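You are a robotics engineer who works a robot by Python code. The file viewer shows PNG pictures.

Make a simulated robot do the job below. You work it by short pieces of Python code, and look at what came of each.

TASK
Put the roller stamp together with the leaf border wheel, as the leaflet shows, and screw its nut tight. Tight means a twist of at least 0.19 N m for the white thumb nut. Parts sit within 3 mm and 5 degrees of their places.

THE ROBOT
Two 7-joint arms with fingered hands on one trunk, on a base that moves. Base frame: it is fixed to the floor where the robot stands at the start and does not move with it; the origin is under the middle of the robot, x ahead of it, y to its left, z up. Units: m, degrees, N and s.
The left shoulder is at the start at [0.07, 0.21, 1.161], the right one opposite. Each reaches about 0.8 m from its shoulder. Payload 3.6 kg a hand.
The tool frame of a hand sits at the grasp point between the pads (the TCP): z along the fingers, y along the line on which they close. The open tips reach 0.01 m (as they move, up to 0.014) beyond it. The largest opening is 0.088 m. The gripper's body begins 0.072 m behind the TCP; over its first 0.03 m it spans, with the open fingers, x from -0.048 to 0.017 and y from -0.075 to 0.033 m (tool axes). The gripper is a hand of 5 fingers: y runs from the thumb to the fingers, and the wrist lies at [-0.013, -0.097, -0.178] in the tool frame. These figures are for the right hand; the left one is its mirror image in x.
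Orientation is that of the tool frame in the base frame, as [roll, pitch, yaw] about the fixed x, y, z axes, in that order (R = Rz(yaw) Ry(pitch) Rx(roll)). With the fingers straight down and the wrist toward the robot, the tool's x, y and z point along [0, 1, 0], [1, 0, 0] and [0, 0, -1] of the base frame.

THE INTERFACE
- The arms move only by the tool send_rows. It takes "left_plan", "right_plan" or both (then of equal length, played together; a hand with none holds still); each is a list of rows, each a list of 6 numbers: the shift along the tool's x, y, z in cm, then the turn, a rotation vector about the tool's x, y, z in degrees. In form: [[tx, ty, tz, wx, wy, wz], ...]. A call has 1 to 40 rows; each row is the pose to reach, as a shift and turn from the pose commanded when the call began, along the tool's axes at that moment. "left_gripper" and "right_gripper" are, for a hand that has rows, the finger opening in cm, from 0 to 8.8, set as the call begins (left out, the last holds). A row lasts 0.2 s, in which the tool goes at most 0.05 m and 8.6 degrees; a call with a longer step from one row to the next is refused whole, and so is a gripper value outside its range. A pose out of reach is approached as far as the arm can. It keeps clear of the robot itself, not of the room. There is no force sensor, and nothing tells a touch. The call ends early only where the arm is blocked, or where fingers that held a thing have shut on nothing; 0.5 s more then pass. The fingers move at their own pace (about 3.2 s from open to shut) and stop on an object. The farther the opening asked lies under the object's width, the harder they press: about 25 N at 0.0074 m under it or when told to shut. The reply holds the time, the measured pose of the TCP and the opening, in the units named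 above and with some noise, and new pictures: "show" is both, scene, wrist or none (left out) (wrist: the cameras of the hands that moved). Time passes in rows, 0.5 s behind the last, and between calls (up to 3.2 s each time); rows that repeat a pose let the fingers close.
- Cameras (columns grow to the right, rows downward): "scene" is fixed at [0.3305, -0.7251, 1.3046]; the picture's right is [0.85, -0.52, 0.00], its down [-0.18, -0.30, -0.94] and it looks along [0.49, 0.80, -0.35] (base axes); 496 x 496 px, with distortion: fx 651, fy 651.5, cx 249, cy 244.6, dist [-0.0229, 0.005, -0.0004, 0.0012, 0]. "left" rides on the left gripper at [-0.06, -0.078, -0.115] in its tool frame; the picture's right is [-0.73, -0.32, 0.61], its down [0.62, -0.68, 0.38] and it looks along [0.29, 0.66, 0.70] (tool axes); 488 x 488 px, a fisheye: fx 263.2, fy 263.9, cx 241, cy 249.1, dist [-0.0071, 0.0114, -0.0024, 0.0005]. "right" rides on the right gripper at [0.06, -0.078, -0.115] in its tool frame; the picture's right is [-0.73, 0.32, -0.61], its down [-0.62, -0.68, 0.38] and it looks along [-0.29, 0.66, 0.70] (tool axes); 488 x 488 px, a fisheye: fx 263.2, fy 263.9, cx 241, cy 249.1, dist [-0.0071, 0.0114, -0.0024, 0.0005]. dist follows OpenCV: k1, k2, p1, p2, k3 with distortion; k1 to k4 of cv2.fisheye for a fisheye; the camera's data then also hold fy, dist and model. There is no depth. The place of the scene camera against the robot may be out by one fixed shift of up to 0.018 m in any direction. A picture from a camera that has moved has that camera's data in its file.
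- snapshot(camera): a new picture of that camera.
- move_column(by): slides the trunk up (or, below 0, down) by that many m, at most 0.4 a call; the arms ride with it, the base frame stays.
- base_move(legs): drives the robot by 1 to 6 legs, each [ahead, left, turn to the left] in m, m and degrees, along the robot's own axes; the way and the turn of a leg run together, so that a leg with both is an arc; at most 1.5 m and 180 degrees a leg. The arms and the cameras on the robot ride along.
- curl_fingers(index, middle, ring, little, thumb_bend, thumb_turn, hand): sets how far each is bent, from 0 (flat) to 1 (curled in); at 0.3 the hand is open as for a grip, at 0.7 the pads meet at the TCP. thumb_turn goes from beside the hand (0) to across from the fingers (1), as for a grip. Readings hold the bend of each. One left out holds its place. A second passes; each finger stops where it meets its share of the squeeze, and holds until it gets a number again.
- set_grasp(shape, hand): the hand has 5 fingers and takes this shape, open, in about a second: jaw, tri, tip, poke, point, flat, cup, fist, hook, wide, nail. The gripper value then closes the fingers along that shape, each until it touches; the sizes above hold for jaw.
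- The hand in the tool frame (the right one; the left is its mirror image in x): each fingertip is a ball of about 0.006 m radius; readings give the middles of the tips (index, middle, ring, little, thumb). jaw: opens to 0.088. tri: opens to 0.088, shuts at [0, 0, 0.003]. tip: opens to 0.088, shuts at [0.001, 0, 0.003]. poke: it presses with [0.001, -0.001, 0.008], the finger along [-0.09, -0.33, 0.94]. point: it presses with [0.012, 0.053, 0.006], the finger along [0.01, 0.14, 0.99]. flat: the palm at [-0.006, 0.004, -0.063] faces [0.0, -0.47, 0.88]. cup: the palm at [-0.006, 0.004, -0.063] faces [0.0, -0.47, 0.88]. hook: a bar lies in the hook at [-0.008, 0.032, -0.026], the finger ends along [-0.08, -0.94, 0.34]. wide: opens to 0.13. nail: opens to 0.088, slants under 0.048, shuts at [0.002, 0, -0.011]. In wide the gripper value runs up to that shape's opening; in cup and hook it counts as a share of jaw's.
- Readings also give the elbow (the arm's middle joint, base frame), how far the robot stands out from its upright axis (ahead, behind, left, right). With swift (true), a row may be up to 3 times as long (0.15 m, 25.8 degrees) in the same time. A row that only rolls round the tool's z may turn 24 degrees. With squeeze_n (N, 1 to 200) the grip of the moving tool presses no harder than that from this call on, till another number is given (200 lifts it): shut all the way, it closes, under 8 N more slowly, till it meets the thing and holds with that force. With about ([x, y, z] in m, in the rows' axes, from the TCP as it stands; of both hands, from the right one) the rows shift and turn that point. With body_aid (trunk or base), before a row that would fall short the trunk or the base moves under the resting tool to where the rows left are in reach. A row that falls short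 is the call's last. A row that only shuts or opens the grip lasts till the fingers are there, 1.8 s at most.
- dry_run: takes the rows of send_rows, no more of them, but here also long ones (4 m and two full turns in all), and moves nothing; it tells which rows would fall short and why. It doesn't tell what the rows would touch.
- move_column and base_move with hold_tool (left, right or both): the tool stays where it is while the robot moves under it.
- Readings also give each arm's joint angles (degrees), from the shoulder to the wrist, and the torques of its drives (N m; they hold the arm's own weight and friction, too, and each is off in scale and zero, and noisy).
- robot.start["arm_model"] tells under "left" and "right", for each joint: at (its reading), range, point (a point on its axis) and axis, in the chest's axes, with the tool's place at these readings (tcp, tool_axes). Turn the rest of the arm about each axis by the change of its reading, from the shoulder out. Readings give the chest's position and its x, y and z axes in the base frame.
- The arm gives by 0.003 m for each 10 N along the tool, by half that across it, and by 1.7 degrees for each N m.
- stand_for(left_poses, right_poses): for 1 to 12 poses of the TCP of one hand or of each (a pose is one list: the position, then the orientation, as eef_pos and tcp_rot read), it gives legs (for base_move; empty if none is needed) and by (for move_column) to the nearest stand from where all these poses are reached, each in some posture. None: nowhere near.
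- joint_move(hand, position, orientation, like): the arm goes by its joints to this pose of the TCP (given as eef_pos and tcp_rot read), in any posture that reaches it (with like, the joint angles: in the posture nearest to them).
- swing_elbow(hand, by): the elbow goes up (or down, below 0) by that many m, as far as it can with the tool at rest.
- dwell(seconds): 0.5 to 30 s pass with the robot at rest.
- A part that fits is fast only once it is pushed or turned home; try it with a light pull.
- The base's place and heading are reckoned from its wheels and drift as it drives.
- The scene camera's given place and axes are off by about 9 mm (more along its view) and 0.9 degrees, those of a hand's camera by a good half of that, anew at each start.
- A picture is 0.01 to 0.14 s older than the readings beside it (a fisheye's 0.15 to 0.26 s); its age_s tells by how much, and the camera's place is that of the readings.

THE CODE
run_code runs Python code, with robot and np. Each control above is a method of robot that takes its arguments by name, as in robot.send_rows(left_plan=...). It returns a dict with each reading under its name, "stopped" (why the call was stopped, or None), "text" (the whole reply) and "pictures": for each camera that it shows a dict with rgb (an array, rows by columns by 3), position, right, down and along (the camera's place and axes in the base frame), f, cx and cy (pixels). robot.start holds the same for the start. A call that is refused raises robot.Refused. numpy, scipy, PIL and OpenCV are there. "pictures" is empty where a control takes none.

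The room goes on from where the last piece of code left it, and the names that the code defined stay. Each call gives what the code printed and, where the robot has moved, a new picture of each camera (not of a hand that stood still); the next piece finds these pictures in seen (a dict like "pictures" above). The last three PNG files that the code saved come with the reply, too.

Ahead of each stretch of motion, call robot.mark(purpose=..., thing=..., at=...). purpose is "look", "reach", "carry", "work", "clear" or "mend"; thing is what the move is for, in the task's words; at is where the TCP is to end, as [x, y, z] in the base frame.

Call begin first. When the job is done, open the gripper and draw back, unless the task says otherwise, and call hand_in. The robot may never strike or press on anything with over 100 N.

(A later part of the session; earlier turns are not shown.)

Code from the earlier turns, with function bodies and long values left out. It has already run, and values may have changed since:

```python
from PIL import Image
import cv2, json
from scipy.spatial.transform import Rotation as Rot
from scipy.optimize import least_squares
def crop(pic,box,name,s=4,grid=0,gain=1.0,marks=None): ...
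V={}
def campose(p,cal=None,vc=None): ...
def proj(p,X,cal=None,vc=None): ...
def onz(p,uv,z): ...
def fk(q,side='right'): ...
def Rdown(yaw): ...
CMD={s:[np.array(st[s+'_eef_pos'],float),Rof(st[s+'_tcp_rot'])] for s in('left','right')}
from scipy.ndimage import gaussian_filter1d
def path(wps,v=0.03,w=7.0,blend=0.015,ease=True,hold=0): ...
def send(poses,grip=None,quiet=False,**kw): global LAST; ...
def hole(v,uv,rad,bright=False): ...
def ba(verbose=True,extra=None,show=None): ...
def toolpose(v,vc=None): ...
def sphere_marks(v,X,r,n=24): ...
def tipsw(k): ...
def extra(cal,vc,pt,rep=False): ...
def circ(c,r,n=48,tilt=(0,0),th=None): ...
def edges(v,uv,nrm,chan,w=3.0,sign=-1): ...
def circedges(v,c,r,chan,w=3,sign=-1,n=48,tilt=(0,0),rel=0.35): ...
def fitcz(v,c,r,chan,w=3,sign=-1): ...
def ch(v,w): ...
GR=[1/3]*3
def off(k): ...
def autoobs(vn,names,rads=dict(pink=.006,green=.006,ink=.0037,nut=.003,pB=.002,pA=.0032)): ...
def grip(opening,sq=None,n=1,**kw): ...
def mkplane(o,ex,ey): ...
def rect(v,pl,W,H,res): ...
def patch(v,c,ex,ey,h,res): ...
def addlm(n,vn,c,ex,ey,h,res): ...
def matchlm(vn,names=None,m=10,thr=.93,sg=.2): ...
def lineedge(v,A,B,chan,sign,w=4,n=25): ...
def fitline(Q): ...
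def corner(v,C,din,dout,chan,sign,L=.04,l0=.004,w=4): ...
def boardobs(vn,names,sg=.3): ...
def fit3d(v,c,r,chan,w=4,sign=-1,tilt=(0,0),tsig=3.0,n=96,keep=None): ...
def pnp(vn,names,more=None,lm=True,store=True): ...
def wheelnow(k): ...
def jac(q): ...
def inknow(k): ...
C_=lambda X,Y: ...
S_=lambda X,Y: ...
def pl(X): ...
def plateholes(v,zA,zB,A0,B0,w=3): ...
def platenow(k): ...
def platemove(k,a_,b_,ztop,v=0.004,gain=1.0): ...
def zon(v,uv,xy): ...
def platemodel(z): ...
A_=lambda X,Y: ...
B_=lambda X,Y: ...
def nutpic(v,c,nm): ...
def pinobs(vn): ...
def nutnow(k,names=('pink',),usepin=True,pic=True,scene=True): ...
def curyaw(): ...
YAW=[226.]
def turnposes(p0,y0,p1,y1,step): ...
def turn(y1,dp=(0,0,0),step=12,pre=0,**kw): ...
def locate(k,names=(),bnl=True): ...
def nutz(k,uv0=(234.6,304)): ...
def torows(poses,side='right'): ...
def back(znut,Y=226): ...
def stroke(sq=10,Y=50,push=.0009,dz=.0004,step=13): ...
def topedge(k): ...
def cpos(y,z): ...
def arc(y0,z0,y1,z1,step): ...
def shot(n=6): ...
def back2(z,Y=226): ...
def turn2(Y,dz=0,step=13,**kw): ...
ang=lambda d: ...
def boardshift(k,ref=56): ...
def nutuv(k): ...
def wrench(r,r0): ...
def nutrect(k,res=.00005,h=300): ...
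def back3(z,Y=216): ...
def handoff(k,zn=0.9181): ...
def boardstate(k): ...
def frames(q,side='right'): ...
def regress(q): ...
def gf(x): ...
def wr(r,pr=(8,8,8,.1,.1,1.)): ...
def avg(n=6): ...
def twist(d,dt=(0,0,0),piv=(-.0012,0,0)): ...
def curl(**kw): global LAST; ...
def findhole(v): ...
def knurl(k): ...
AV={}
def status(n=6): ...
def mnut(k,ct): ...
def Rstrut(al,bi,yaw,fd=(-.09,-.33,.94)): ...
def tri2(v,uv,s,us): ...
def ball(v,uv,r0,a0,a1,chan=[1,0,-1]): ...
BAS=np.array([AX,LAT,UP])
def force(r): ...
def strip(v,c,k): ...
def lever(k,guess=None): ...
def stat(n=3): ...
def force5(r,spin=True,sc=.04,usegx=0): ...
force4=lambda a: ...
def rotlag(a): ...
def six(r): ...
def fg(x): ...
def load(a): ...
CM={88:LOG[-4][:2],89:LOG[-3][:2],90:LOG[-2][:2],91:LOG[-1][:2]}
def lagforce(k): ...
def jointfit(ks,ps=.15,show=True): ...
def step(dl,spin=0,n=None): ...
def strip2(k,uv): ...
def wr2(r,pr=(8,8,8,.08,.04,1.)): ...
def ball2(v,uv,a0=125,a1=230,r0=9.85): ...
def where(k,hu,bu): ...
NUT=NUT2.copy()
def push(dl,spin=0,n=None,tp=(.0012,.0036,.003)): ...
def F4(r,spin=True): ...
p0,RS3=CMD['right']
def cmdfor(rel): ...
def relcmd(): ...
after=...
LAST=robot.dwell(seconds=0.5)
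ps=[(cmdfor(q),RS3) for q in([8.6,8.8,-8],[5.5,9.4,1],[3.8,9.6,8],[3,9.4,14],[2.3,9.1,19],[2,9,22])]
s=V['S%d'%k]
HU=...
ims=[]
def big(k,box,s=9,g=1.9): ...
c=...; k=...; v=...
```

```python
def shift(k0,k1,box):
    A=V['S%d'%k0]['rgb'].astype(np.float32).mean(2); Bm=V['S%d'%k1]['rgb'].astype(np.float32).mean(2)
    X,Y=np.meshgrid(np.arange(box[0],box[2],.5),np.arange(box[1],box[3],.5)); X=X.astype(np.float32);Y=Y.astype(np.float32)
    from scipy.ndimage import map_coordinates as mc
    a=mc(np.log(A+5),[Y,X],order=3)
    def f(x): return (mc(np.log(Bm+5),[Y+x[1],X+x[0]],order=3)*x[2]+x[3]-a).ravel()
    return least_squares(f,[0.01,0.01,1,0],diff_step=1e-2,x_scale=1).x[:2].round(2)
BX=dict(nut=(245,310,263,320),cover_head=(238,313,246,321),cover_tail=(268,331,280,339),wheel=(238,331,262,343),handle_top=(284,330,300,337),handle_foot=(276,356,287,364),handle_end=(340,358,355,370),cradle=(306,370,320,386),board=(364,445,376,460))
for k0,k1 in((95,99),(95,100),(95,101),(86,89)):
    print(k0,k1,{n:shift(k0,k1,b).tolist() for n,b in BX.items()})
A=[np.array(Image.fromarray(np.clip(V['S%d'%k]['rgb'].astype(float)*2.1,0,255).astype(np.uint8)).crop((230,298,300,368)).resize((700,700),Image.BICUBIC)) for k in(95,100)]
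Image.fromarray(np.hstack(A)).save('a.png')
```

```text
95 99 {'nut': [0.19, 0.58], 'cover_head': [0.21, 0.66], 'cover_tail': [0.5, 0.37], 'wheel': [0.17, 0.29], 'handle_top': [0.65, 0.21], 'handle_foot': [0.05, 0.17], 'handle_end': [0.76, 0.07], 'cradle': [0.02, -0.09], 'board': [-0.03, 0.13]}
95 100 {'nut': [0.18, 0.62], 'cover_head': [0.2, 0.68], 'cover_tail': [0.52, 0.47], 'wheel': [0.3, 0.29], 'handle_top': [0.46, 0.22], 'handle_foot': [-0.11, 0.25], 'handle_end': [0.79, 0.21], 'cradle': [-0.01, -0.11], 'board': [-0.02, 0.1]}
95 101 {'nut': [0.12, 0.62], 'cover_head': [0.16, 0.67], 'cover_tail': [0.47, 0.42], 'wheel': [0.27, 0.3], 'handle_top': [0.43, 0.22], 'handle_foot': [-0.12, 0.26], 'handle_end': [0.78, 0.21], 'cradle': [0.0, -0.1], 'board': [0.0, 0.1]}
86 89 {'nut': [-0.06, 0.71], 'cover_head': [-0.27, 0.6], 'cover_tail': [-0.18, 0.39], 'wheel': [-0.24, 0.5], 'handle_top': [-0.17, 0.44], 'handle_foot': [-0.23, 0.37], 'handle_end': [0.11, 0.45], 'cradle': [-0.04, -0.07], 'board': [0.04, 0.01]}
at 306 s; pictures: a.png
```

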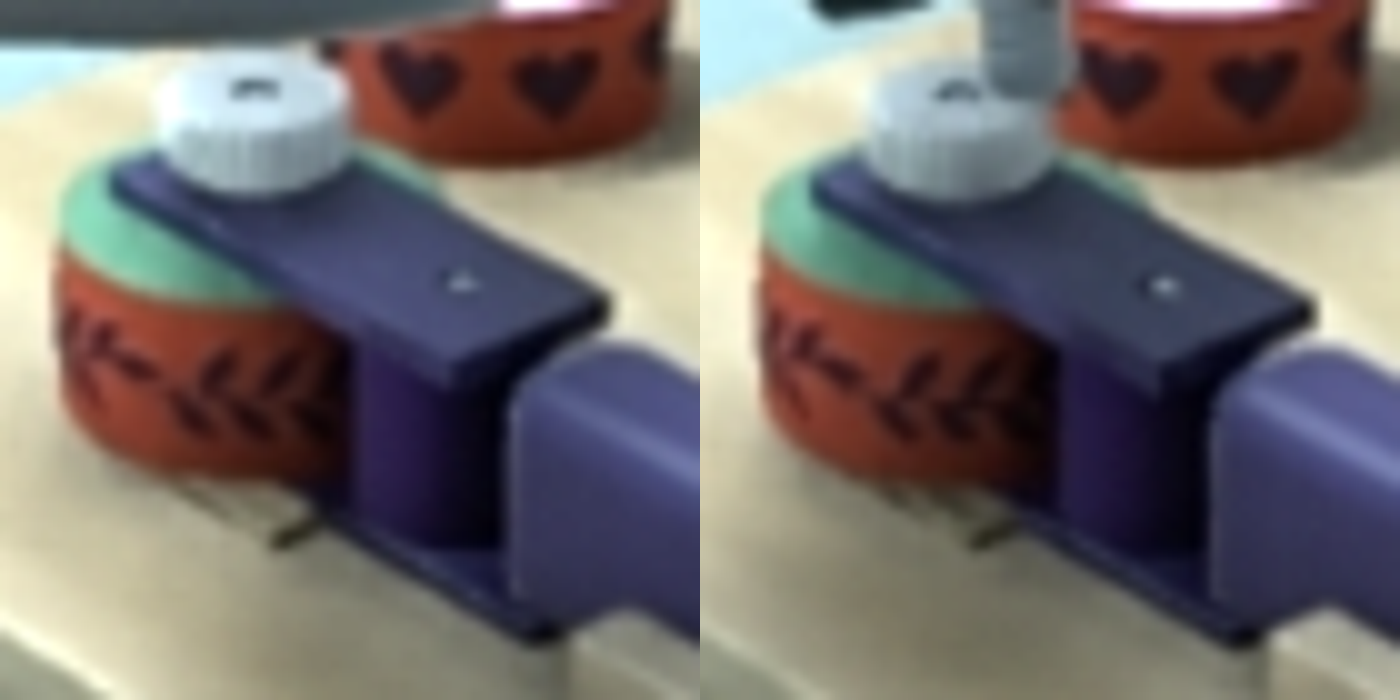

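```python
NUT=np.array([0.7313,-0.0603,NUT[2]]); B1=boardshift(102); print(relcmd(),off(102))
wps=[(cmdfor([-4.4,10.9,8.5]),RS3),(cmdfor([-4.4,10.8,4.8]),RS3),(cmdfor([.2,7.6,-8.5]),RS3)]
ps=path(wps,v=.004,blend=.0008); print(len(ps))
robot.mark(purpose="work",thing="white thumb nut",at=[float(x) for x in cmdfor([-3,10.8,3])])
r=send(ps); F,d=after()
```

```text
[ 1.6 10.1 22. ] (array([-0.0032, -0.0018,  0.0018]), array([-0.3073,  0.0504,  0.0178]))
12
t 308.2 pos [0.7388, -0.058, 0.923] rot [170.7, 18.4, 107.2] err mm [-1.9  1.6 11.4] w 0.0001
  tips [[1.2, -0.5, 1.4], [-6.9, -2.7, -39.8], [-20.5, -6.2, -45.9], [-31.4, -7.3, -52.9], [4.9, -3.1, -34.1]] 
  q [95.7, 60.9, -113.8, 133.6, 28.1, -76.5, 74.2] tau [-0.6, 0.44, -3.12, 1.25, 3.78, 0.18, -0.03] chest [0.2241, 0.0699, 1.157]
103 F [  1.4   -3.24 -25.65] with spin [  1.41  -3.24 -25.67  -0.01] lag [-2.3  0.7 11. ] cmd [ 0.2  7.6 -8.5]
R103 11 marks; large res {} vc [-1.2 -1.   0.7  0.1 -0.4 -0.8]
103 [ 0.2 -0.   0. ] 3.21 phase -6.93 2.8
103 ball [237.9 295.8] tip [ 2.  -0.3  1.7] rel nut [-2.8  8.7  2.9]
>>> twist 0.003 ratio 0.14 total 25.9 F tool [ 7.3 -7.3 23.7] board [[0.0, 0.0], [0.0, 0.0], [0.0, 0.0]]
at 308 s; pictures: scene, right, a.png, b.png
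```

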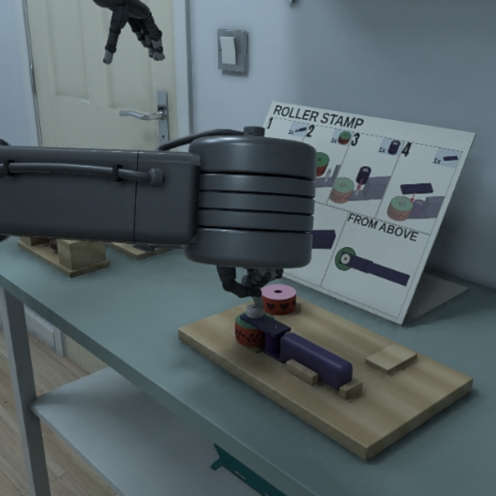

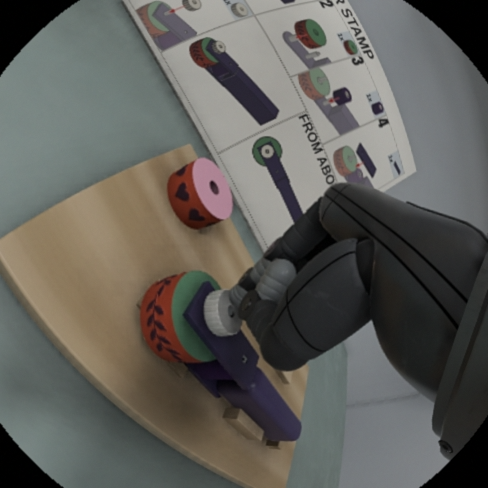

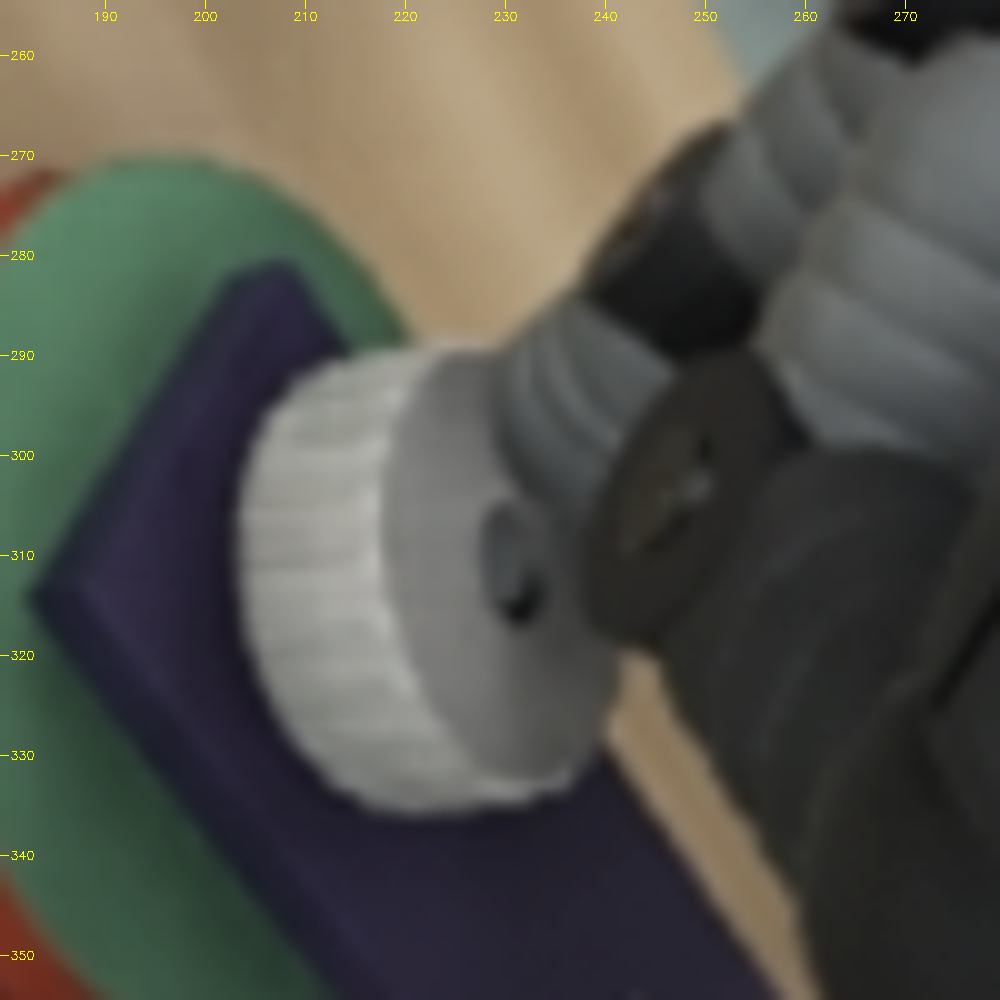

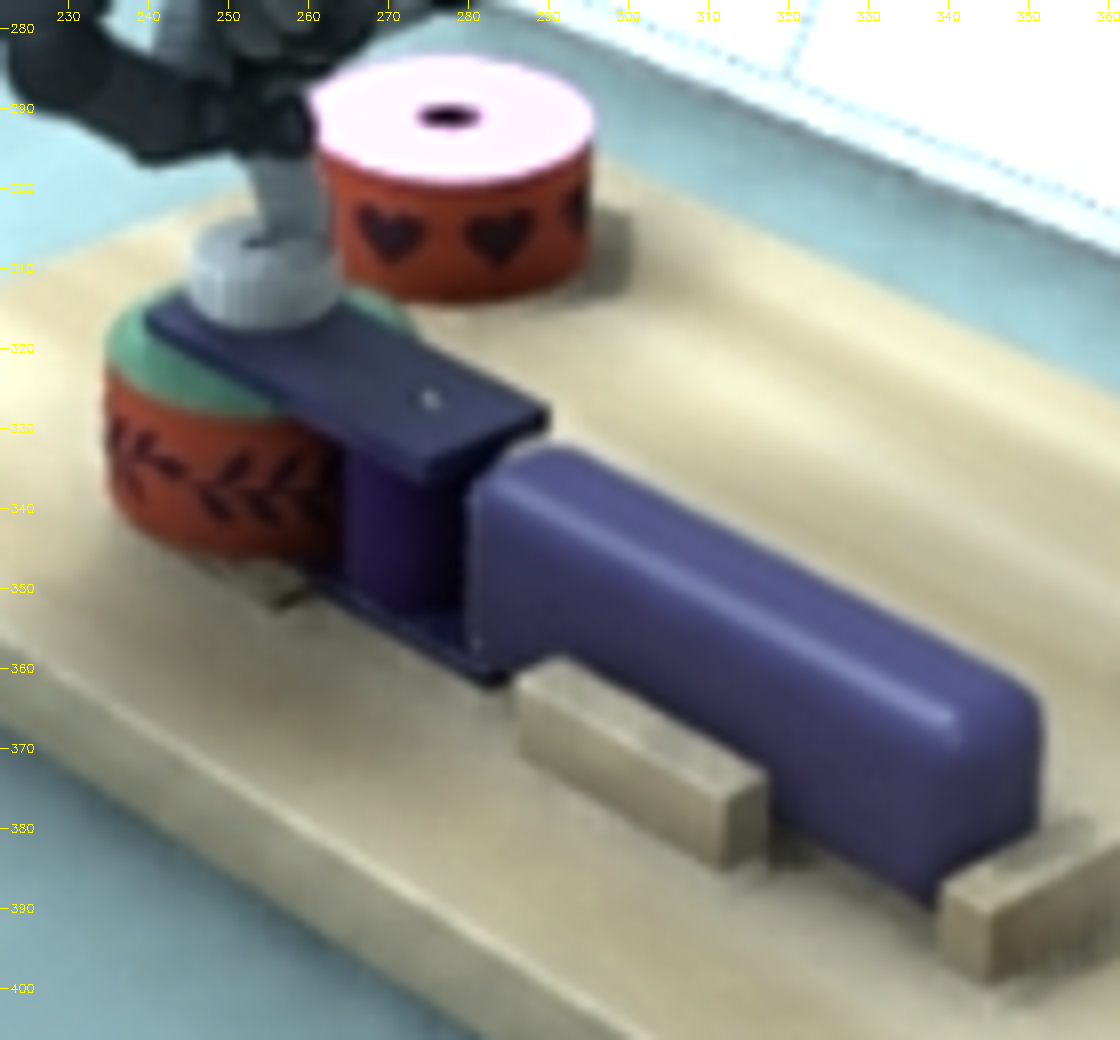

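```python
def ballw(r):
    Rm=Rot.from_euler('xyz',r['right_tcp_rot'],degrees=True).as_matrix(); tp=np.array(r['right_fingertips'][0]); tp[0]=.0017
    return BAS@(np.array(r['right_eef_pos'])+Rm@tp-NUT)*1e3
cal=[]
for k_,rel,dn in((99,(-4.1,10.1,2),(-.4,.7)),(100,(2.6,9.4,2.5),(.5,1.3)),(101,(3.5,10.2,2.1),(.2,1.0)),(98,(4.2,8,2.6),(.5,.9)),(103,(-2.8,8.7,2.9),(.2,0))):
    cal.append(np.array(rel)+[dn[0],dn[1],0]-ballw(AV[k_]))
print(np.round(cal,1)); CB=np.mean(cal,0)-[.6,.3,0]
q=np.array([6.2,8.3,-18.4]); ps=path([(cmdfor(q),RS3)],v=.003); RUN=[]
for i in range(8):
    r=send(ps,quiet=True,show='wrist'); RUN.append(r); F=F4(r,False); d=ballw(r)+CB; rr=np.hypot(*d[:2]); tw=(F[0]*d[1]-F[1]*d[0])*1e-3; tp=np.array(r['right_fingertips'][0])*1e3
    print(r['time'],'cmd',q.round(1),'F',F.round(1),'ball',d.round(1),'tip',tp.round(1),'z',r['right_eef_pos'][2],'twist',round(tw,3),'ratio',round(np.hypot(*F[:2])/-F[2],2))
    if r['stopped'] or tw>.22 or rr>11.0 or tp[1]<-2.5 or r['right_eef_pos'][2]<.9203 or np.linalg.norm(F)>68: break
    tg=np.array([d[1],-d[0]])/rr; tg[1]=min(tg[1],.15)
    q=q+np.r_[1.9*tg,-1.0 if F[2]>-60 else 0]; ps=[(cmdfor(q),RS3)]
qe=np.array([d[0],d[1],8.])
robot.mark(purpose="clear",thing="white thumb nut",at=[float(x) for x in cmdfor(qe+[0,0,14])])
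r=send([(cmdfor(q+(qe-q)*u),RS3) for u in(.35,.7,1.)]+[(cmdfor(qe+[0,0,h]),RS3) for h in(6,11,14)])
k=shot(10); v=V['R%d'%k]; s=V['S%d'%k]; pnp('R%d'%k,[],store=False); im,c=strip2(k,proj(v,NUT)[0]); print(c,(boardshift(k)-B1).round(1).tolist())
crop(v,(160,255,280,375),'a.png',8,10,1.2); crop(s,(222,257,362,407),'b.png',7,10,2.0)
ims=[np.array(Image.fromarray(np.clip(x_['pictures']['right']['rgb'].astype(float)*1.3,0,255).astype(np.uint8)).crop((190,255,270,345)).resize((400,450),Image.BICUBIC)) for x_ in RUN]
while len(ims)%4: ims.append(ims[0]*0)
Image.fromarray(np.vstack([np.hstack(ims[i:i+4]) for i in range(0,len(ims),4)])).save('c.png')
```

```text
[[ 0.4  1.   1.5]
 [ 0.1  1.5  0.1]
 [ 0.6  2.3  1.6]
 [ 0.7 -0.8  1.2]
 [-0.3  1.4  0.7]]
310.0 cmd [  6.2   8.3 -18.4] F [  8.1  -5.5 -52.3] ball [-1.1  8.4  3. ] tip [ 1.2 -0.5  1.4] z 0.9228 twist 0.062 ratio 0.19
310.9 cmd [  8.1   8.6 -19.4] F [ 10.3  -0.3 -55.1] ball [-1.5  9.1  2.1] tip [2.2 0.9 2.7] z 0.9228 twist 0.093 ratio 0.19
311.8 cmd [ 10.    8.8 -20.4] F [ 13.8  -0.9 -54.7] ball [0.  9.5 2.4] tip [1.9 2.1 2.5] z 0.9227 twist 0.131 ratio 0.25
STOPPED stopped in row 1 (right hand): the arm was blocked; the commanded pose is now the measured one time: 312.7
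left_eef_pos: [0.7364, 0.3221, 1.2079]
left_tcp_rot: [-179.8, -0.1, 102.0]
left_width: 0.0878
left_shape: jaw
left_bend: [0.3, 0.3, 0.3, 0.3, 0.3, 0.97]
left_fingertips: [[-0.0053, 0.0488, 0.0019], [0.0087, 0.05, 0.0035], [0.0231, 0.0508, -0.0004], [0.0354, 0.0477, -0.016], [-0.0003, -0.0502, 0.0009]]
left_joint angles: [128.1, 37.8, -99.5, 93.8, 90.3, -81.2, 55.8]
left_joint torques: [12.17, -1.19, 5.24, -3.1, -0.06, -0.23, 0.26]
left_elbow: [0.4182, 0.4942, 1.3102]
right_eef_pos: [0.7432, -0.0665, 0.9199]
right_tcp_rot: [170.1, 17.8, 107.4]
right_width: 0.0001
right_shape: poke
right_bend: [0.64, 0.93, 0.95, 0.96, 1.0, 1.0]
right_fingertips: [[0.0009, 0.0061, 0.0044], [-0.0069, -0.0027, -0.0398], [-0.0205, -0.0062, -0.0459], [-0.0314, -0.0073, -0.0529], [0.0049, -0.0031, -0.0341]]
right_joint angles: [94.9, 62.8, -113.2, 133.8, 26.8, -74.8, 73.2]
right_joint torques: [9.89, -0.56, 5.67, 1.27, -0.69, 0.0, 0.02]
right_elbow: [0.5536, -0.3423, 1.1563]
right joints allow a turn about the tool's z of: [10.0, -170.0]
trunk travel left (down, up): [-0.692, 0.248]
robot x, y, heading: [0.2297, 0.0698, 12.1]
stands out: [0.617, 0.267, 0.444, 0.54]
chest position: [0.2275, 0.0681, 1.155]
chest axes: [[0.9779, 0.2089, -0.0031], [-0.2089, 0.9779, 0.0013], [0.0033, -0.0006, 1.0]]
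stopped in row 1 (right hand): the arm was blocked; the commanded pose is now the measured one
312.7 cmd [ 11.9   8.8 -21.4] F [-0.4 -1.2  0.8] ball [ 5.9 18.2 -1.6] tip [0.9 6.1 4.4] z 0.9199 twist 0.001 ratio -1.53
t 314.6 pos [0.751, -0.0572, 0.9646] rot [169.9, 18.2, 107.4] err mm [-1.1  6.5 22.5] w 0.0001
  tips [[2.0, -1.9, 1.7], [-6.9, -2.7, -39.8], [-20.5, -6.2, -45.9], [-31.4, -7.3, -52.9], [4.9, -3.1, -34.1]] 
  q [99.3, 62.2, -108.6, 134.1, 35.0, -77.6, 69.1] tau [9.9, -1.5, 5.94, 0.13, -0.75, 0.0, 0.01] chest [0.2273, 0.0688, 1.1576]
R104 15 marks; large res {'f12': [1.2, 1.8]} vc [ 0.   0.4 -0.8 -0.4 -0.1 -0. ]
104 [-0.5 -0.7  0. ] 3.17 phase 7.29 4.2
[ 0.7305 -0.0599  0.9189] [[0.0, 0.2], [0.0, 0.0], [0.0, 0.0]]
at 315 s; pictures: scene, right, a.png, b.png, c.png
```

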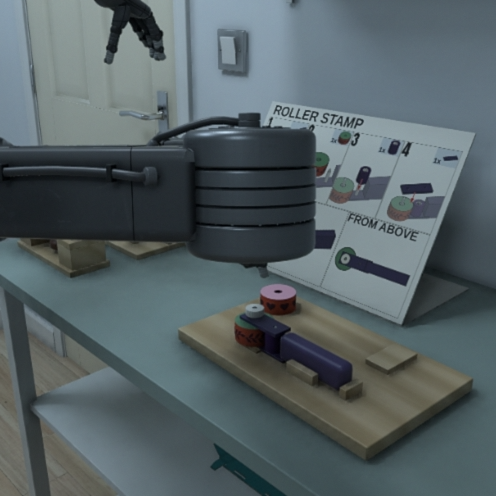

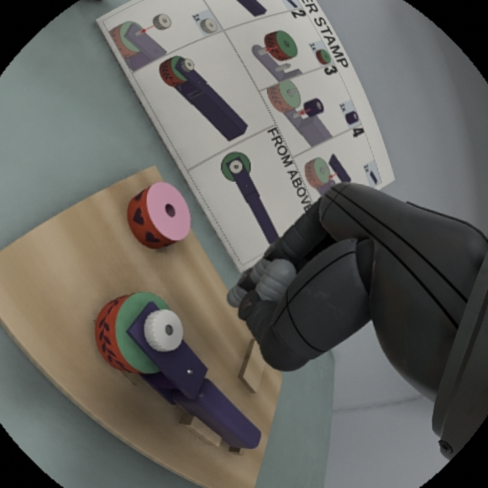

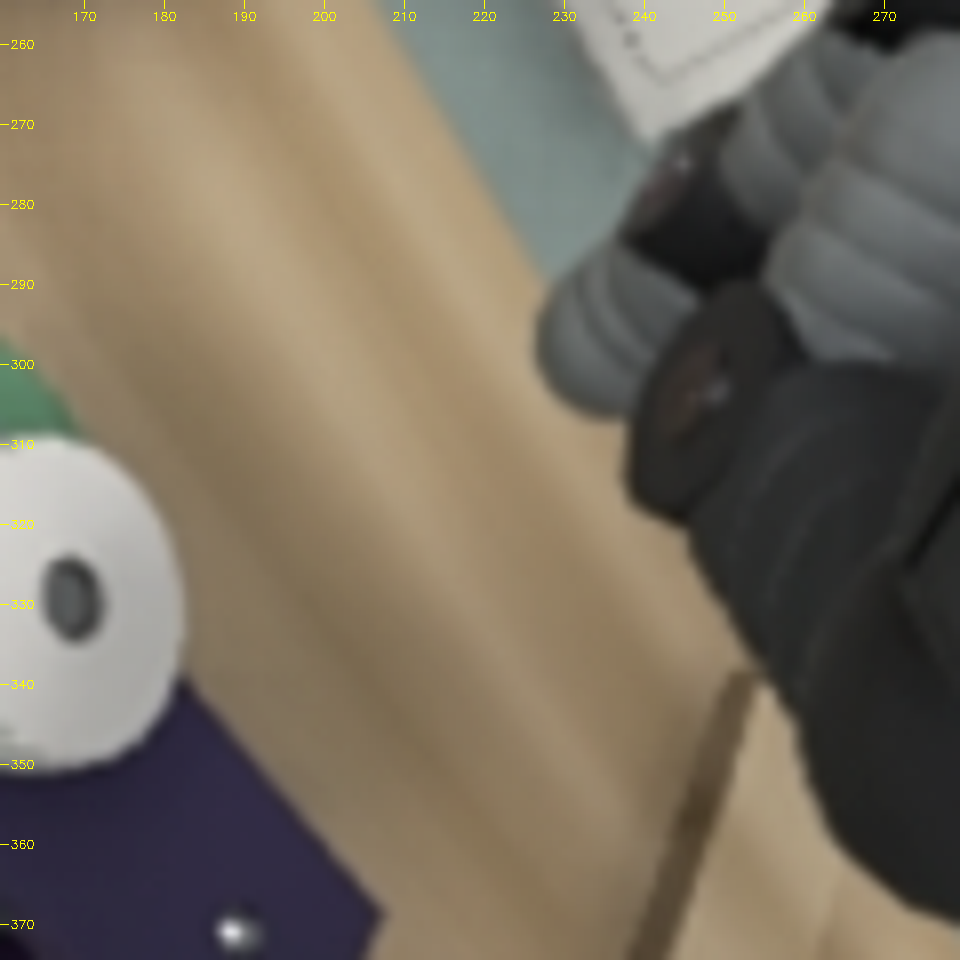

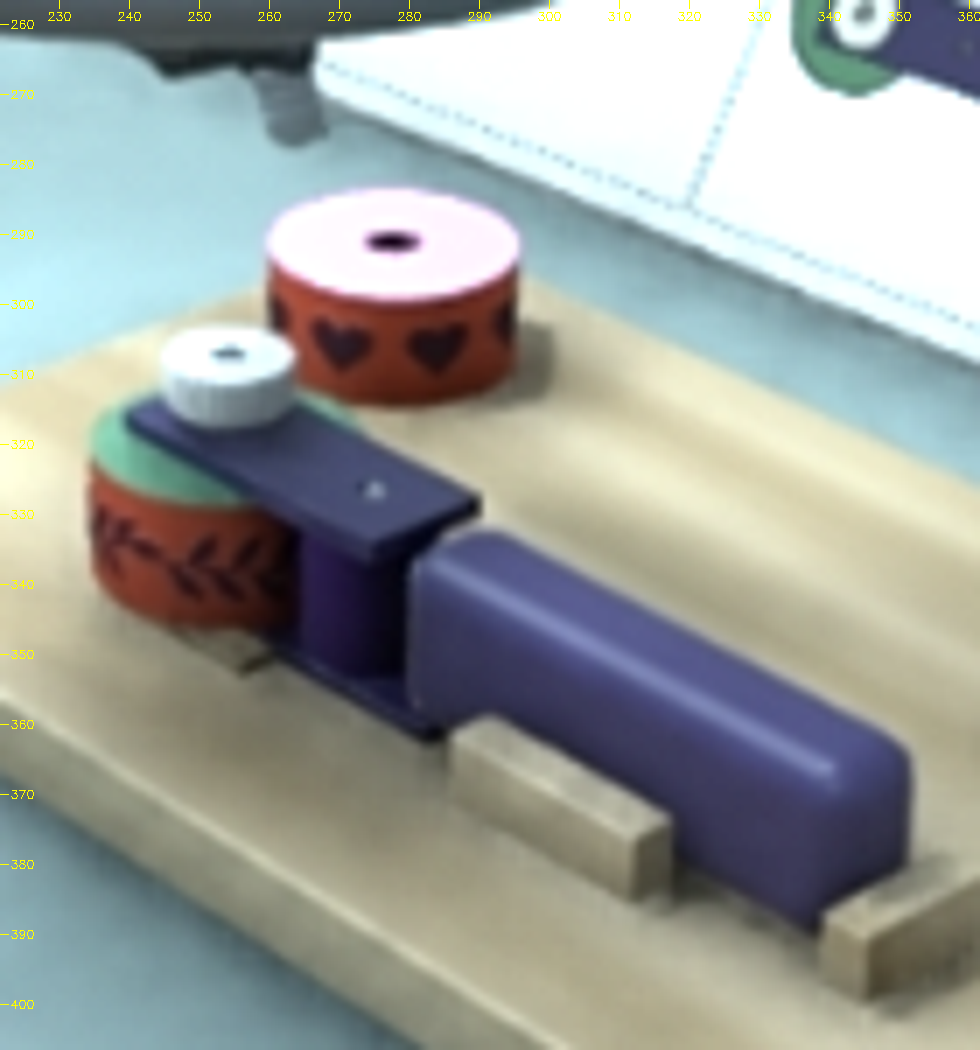

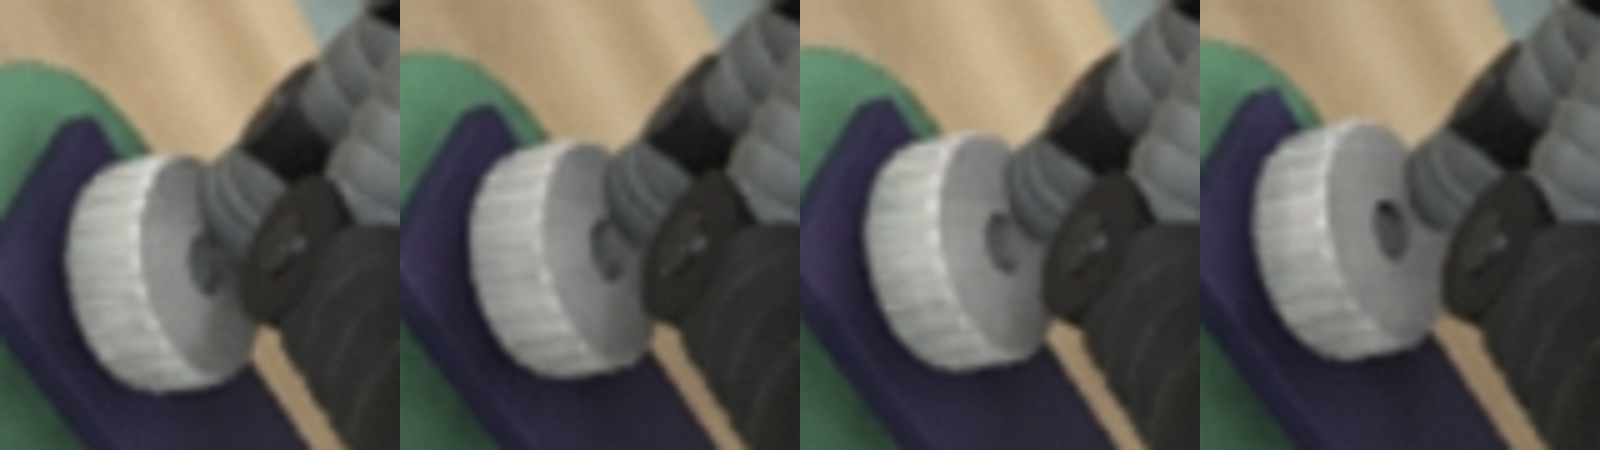

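```python
Rm=Rot.from_euler('xyz',LAST['right_tcp_rot'],degrees=True).as_matrix()
CMD['right']=[np.array(LAST['right_eef_pos'])+[.0022,.0008,-.0005],Rot.from_rotvec(np.radians([.2,-.05,0])).as_matrix()@Rm]
NUT=np.array([0.7309,-0.0601,0.9186])
ph=NUT+[.002,.0013,.016]
robot.mark(purpose="reach",thing="white thumb nut",at=[float(x) for x in NUT-[0,0,.002]])
LAST=robot.set_grasp(shape='tri',hand='right')
YAW[0]=120
ps=path([(ph,Rdown(120))],v=.005,w=3.2); print(len(ps)); r=send(ps,grip=3.8,squeeze_n=12)
k=shot(10); v=V['R%d'%k]; s=V['S%d'%k]; pnp('R%d'%k,[],store=False); t,R=toolpose(v); print(k,off(k))
c,r_,e=fitcz(v,NUT,.0032,ch(v,GR),3,1); print(c,r_,'in tool',R.T@(c-t)*1e3)
crop(v,(160,230,290,370),'a.png',7,10,1.2,marks=proj(v,[c])); crop(s,(222,257,362,407),'b.png',7,10,2.0)
```

```text
10
t 318.1 pos [0.7284, -0.061, 0.9344] rot [-179.8, 0.2, 119.9] err mm [-4.5 -2.2 -0.2] w 0.0382
  tips [[7.3, 24.4, 2.8], [-7.0, 24.4, 2.1], [-20.5, -6.2, -45.9], [-30.5, -6.5, -52.0], [-0.7, -25.6, 1.2]] 
  q [97.7, 72.0, -108.5, 127.9, 57.0, -52.7, 49.9] tau [8.44, -1.18, 5.93, 0.21, -0.28, 0.58, -0.04] chest [0.2265, 0.0699, 1.1604]
R105 15 marks; large res {} vc [ 0.2  0.1  0.6 -0.3  1.4  0.3]
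105 (array([-0.0028, -0.0019,  0.0002]), array([-0.1712, -0.0925, -0.2786]))
[ 0.7317 -0.0604  0.9186] 0.003202245542746935 in tool [-0.4555  1.5181 16.1929]
at 318 s; pictures: scene, right, a.png, b.png
```

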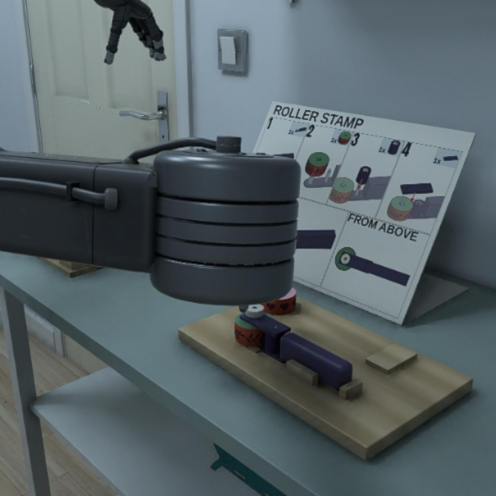

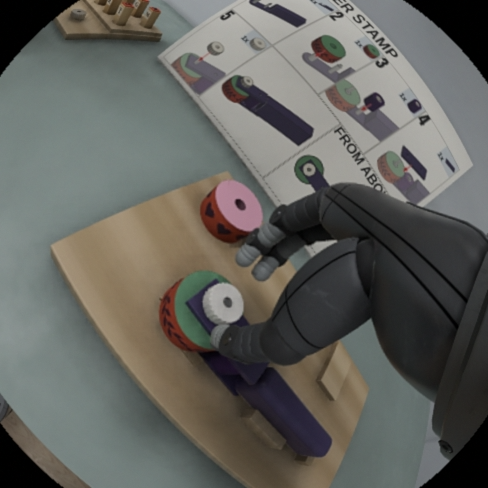

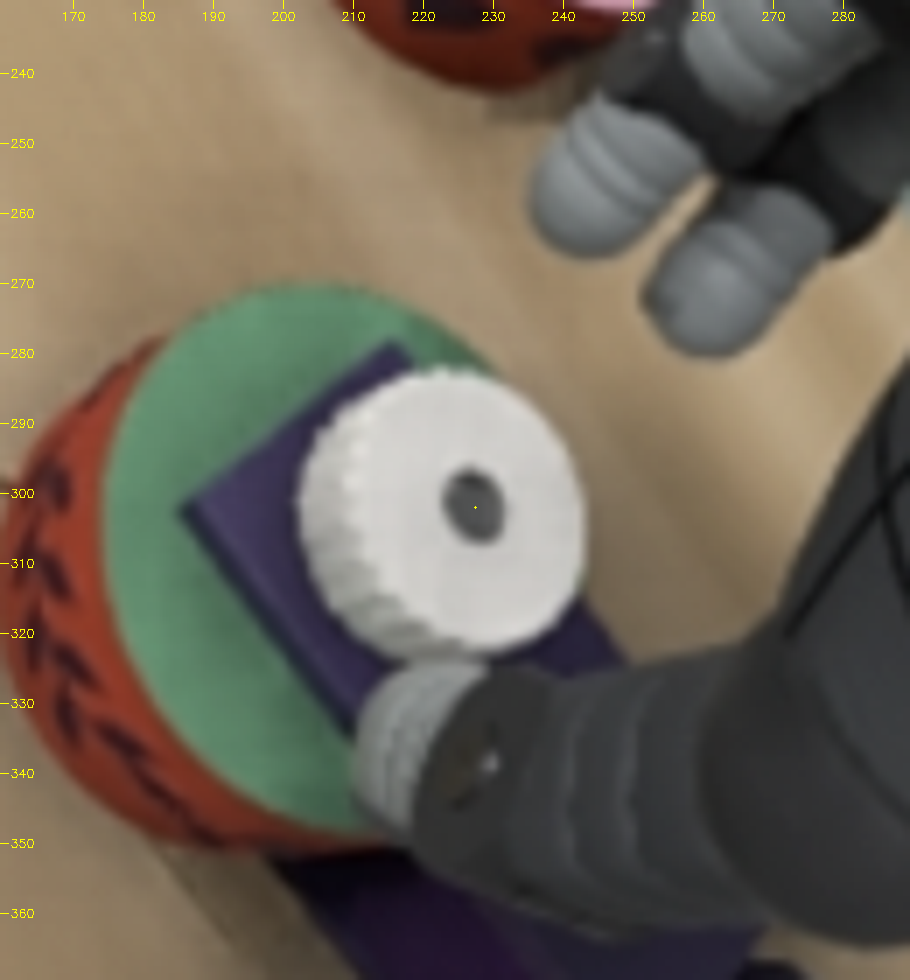

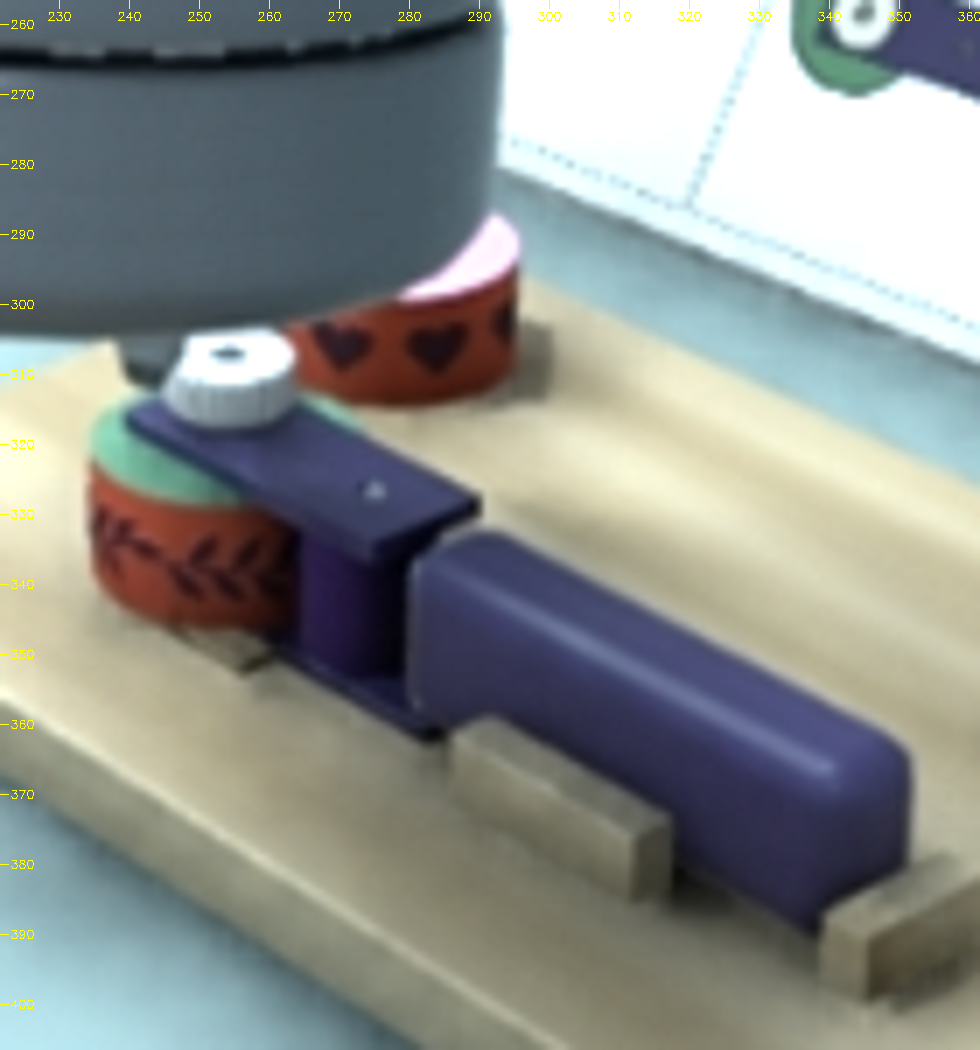

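```python
NUT=c.copy(); p0,R0_=CMD['right']; pg=p0+R0_@np.array([-.16,2.3,18.5])*1e-3
r=send(path([(p0+R0_@np.array([-.16,2.3,6])*1e-3,R0_),(pg,R0_)],v=.005,blend=.002))
ZP=avg(5); WZ=wr2(ZP)[0]; print('zero',WZ.round(3))
def pst(n=5):
    a=avg(n); k=shot(10); AV[k]=a; v=V['R%d'%k]; s=V['S%d'%k]; pnp('R%d'%k,[],store=False); t,R=toolpose(v)
    c,r_,e=fitcz(v,onz(v,hole(v,proj(v,NUT)[0],9),NUT[2]),.0032,ch(v,GR),3,1); ct=R.T@(c-t)*1e3; x=wr2(a)[0]-WZ
    th=np.radians(YAW[0]+np.arange(-50,110,.15)); rows=[]; g=v['rgb'].astype(np.float32).mean(2)
    for rr,dz_ in [(r_,0) for r_ in np.arange(.010,.0121,.0002)]+[(.0121,d) for d in np.arange(0,.010,.0002)]:
        u=proj(v,circ(c-[0,0,dz_],rr,th=th)).astype(np.float32); rows.append(cv2.remap(g,u[None,:,0],u[None,:,1],cv2.INTER_CUBIC)[0])
    I=np.array(rows); H=I/gaussian_filter1d(I,50,axis=1)-1; sl=slice(270,700); z2=(H[8:12,sl].mean(0)*np.hanning(430)*np.exp(-24j*th[sl])).sum()
    ft=np.array(a['right_fingertips'])*1e3
    print(k,'yaw',YAW[0],'nut moved',(BAS@(c-NUT)*1e3).round(1),'in tool',ct.round(1),'rib phase',round((-np.degrees(np.angle(z2))/24)%15,1),'I',ft[0].round(1),'M',ft[1].round(1),'T',ft[4].round(1))
    m=x[5]-(ct[0]*x[1]-ct[1]*x[0])*1e-3
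    print('   F',x[:3].round(1),'j7',a['right_joint torques'][6].round(3),'TWIST',round(m,3),'board',(boardshift(k)-B1).round(1).tolist())
    crop(v,(190,245,290,345),'a.png',10,10,1.1); crop(s,(222,267,362,407),'b.png',7,10,2.0); return x,ct
r=grip(0,13,n=3); x,ct=pst(3)
```

```text
t 319.7 pos [0.7306, -0.0599, 0.9155] rot [-179.8, 0.2, 119.9] err mm [-4.4 -2.1 -0.6] w 0.0382
  tips [[7.3, 24.4, 2.8], [-7.0, 24.4, 2.1], [-20.5, -6.2, -45.9], [-30.5, -6.5, -52.0], [-0.7, -25.6, 1.2]] 
  q [95.0, 71.0, -109.2, 126.6, 53.8, -50.8, 51.4] tau [8.46, -0.2, 6.01, 0.69, -0.49, 0.53, -0.04] chest [0.2265, 0.0699, 1.1604]
zero [-0.143 -0.319 -0.226  0.001  0.002 -0.011]
t 323.8 pos [0.7324, -0.0596, 0.9165] rot [-179.9, 0.1, 119.9] err mm [-2.6 -1.8  0.4] w 0.0183
  tips [[7.5, 16.0, 4.7], [-8.3, 14.0, 2.5], [-21.0, -6.0, -51.3], [-29.9, -6.3, -57.3], [0.7, -16.9, 2.1]] 
  q [95.0, 71.1, -109.2, 126.6, 53.7, -50.7, 51.5] tau [8.63, -0.46, 5.81, 0.82, -0.32, 0.33, -0.01] chest [0.2266, 0.0699, 1.1604]
R106 14 marks; large res {} vc [-0.2  0.6  0.6 -0.6 -0.1 -0.3]
106 yaw 120 nut moved [0.1 0.8 0. ] in tool [-0.6 -0.1 -2.8] rib phase 10.1 I [ 7.5 16.   4.7] M [-8.3 14.   2.5] T [  0.1 -17.    2.2]
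   F [-0.  -0.7  0.2] j7 -0.017 TWIST -0.016 board [[0.0, 0.0], [0.0, 0.0], [0.0, 0.0]]
at 325 s; pictures: scene, right, a.png, b.png
```

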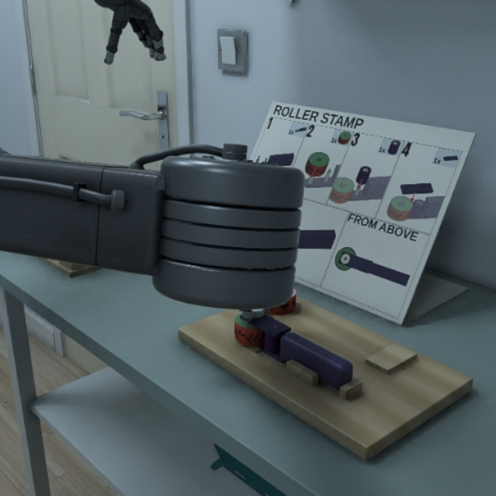

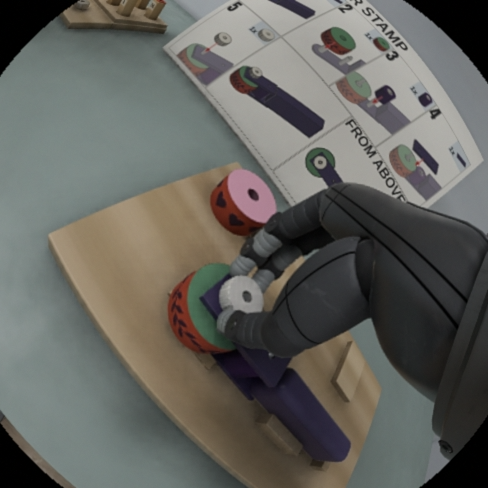

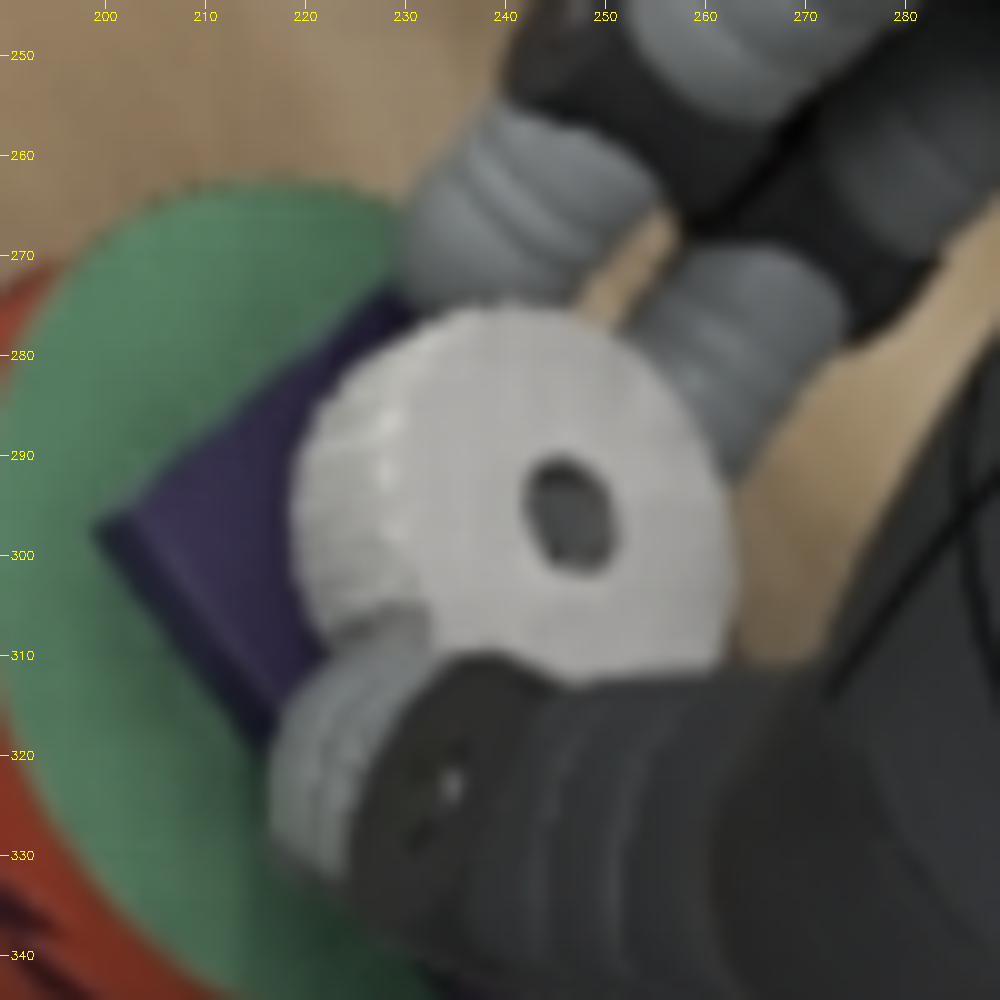

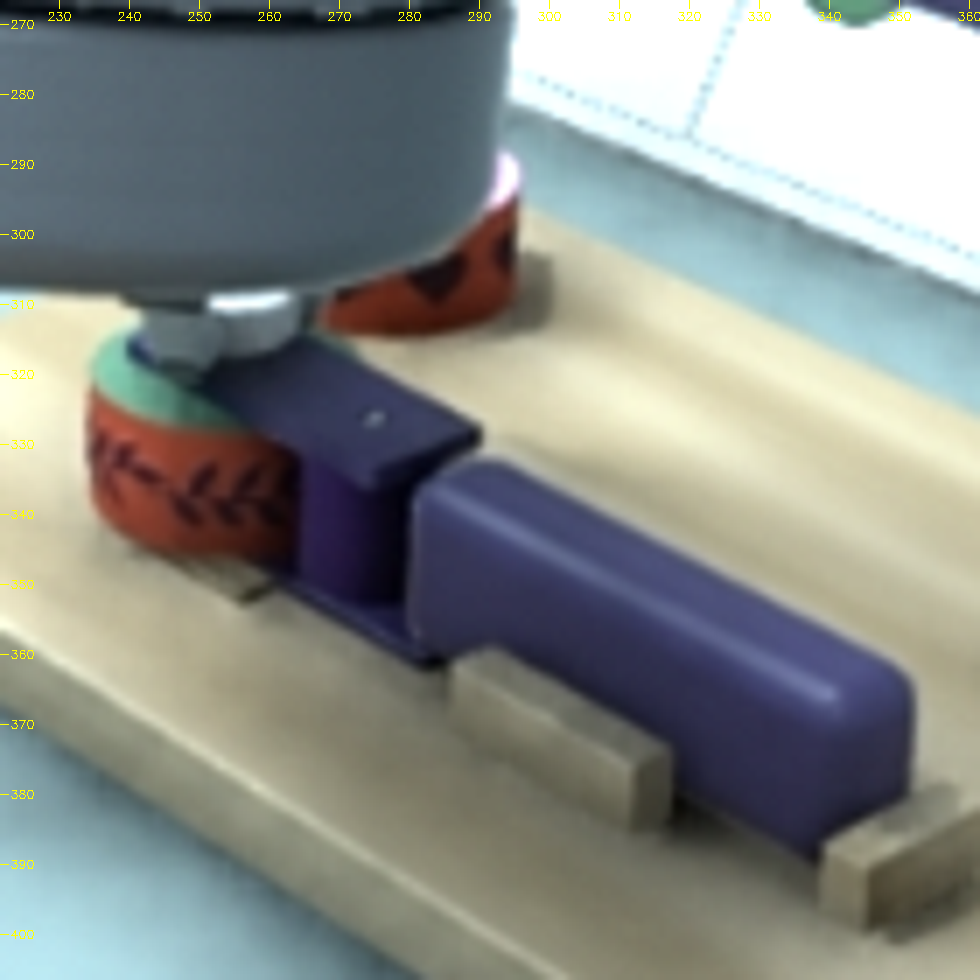

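```python
robot.mark(purpose="work",thing="white thumb nut",at=[float(x) for x in CMD['right'][0]])
r=twist(16,dt=(.0009,0,0),piv=(-.0006,0,0)); x,ct=pst(5)
```

```text
t 326.1 pos [0.7314, -0.0597, 0.9158] rot [179.8, 0.0, 104.0] err mm [-3.5 -2.8 -0.3] w 0.0178
  tips [[6.5, 12.6, 2.5], [-7.2, 13.8, 2.7], [-20.5, -4.1, -54.9], [-31.6, -5.1, -59.2], [-1.1, -16.9, 1.7]] 
  q [92.4, 68.1, -106.8, 129.5, 45.0, -62.9, 72.8] tau [9.13, 0.6, 5.98, 0.83, -0.31, 0.0, 0.03] chest [0.2268, 0.0701, 1.1604]
R107 11 marks; large res {} vc [ 0.1  0.2  0.3 -0.3  0.2 -0.4]
107 yaw 104 nut moved [-1.  -0.4  0. ] in tool [-0.5 -0.2 -2.5] rib phase 10.6 I [ 7.5 12.1  2.7] M [-7.2 13.8  2.7] T [ -1.  -16.2   1.7]
   F [ 1.4 -1.1  0.1] j7 0.05 TWIST 0.06 board [[0.0, 0.0], [0.0, 0.0], [0.0, 0.0]]
at 328 s; pictures: scene, right, a.png, b.png
```

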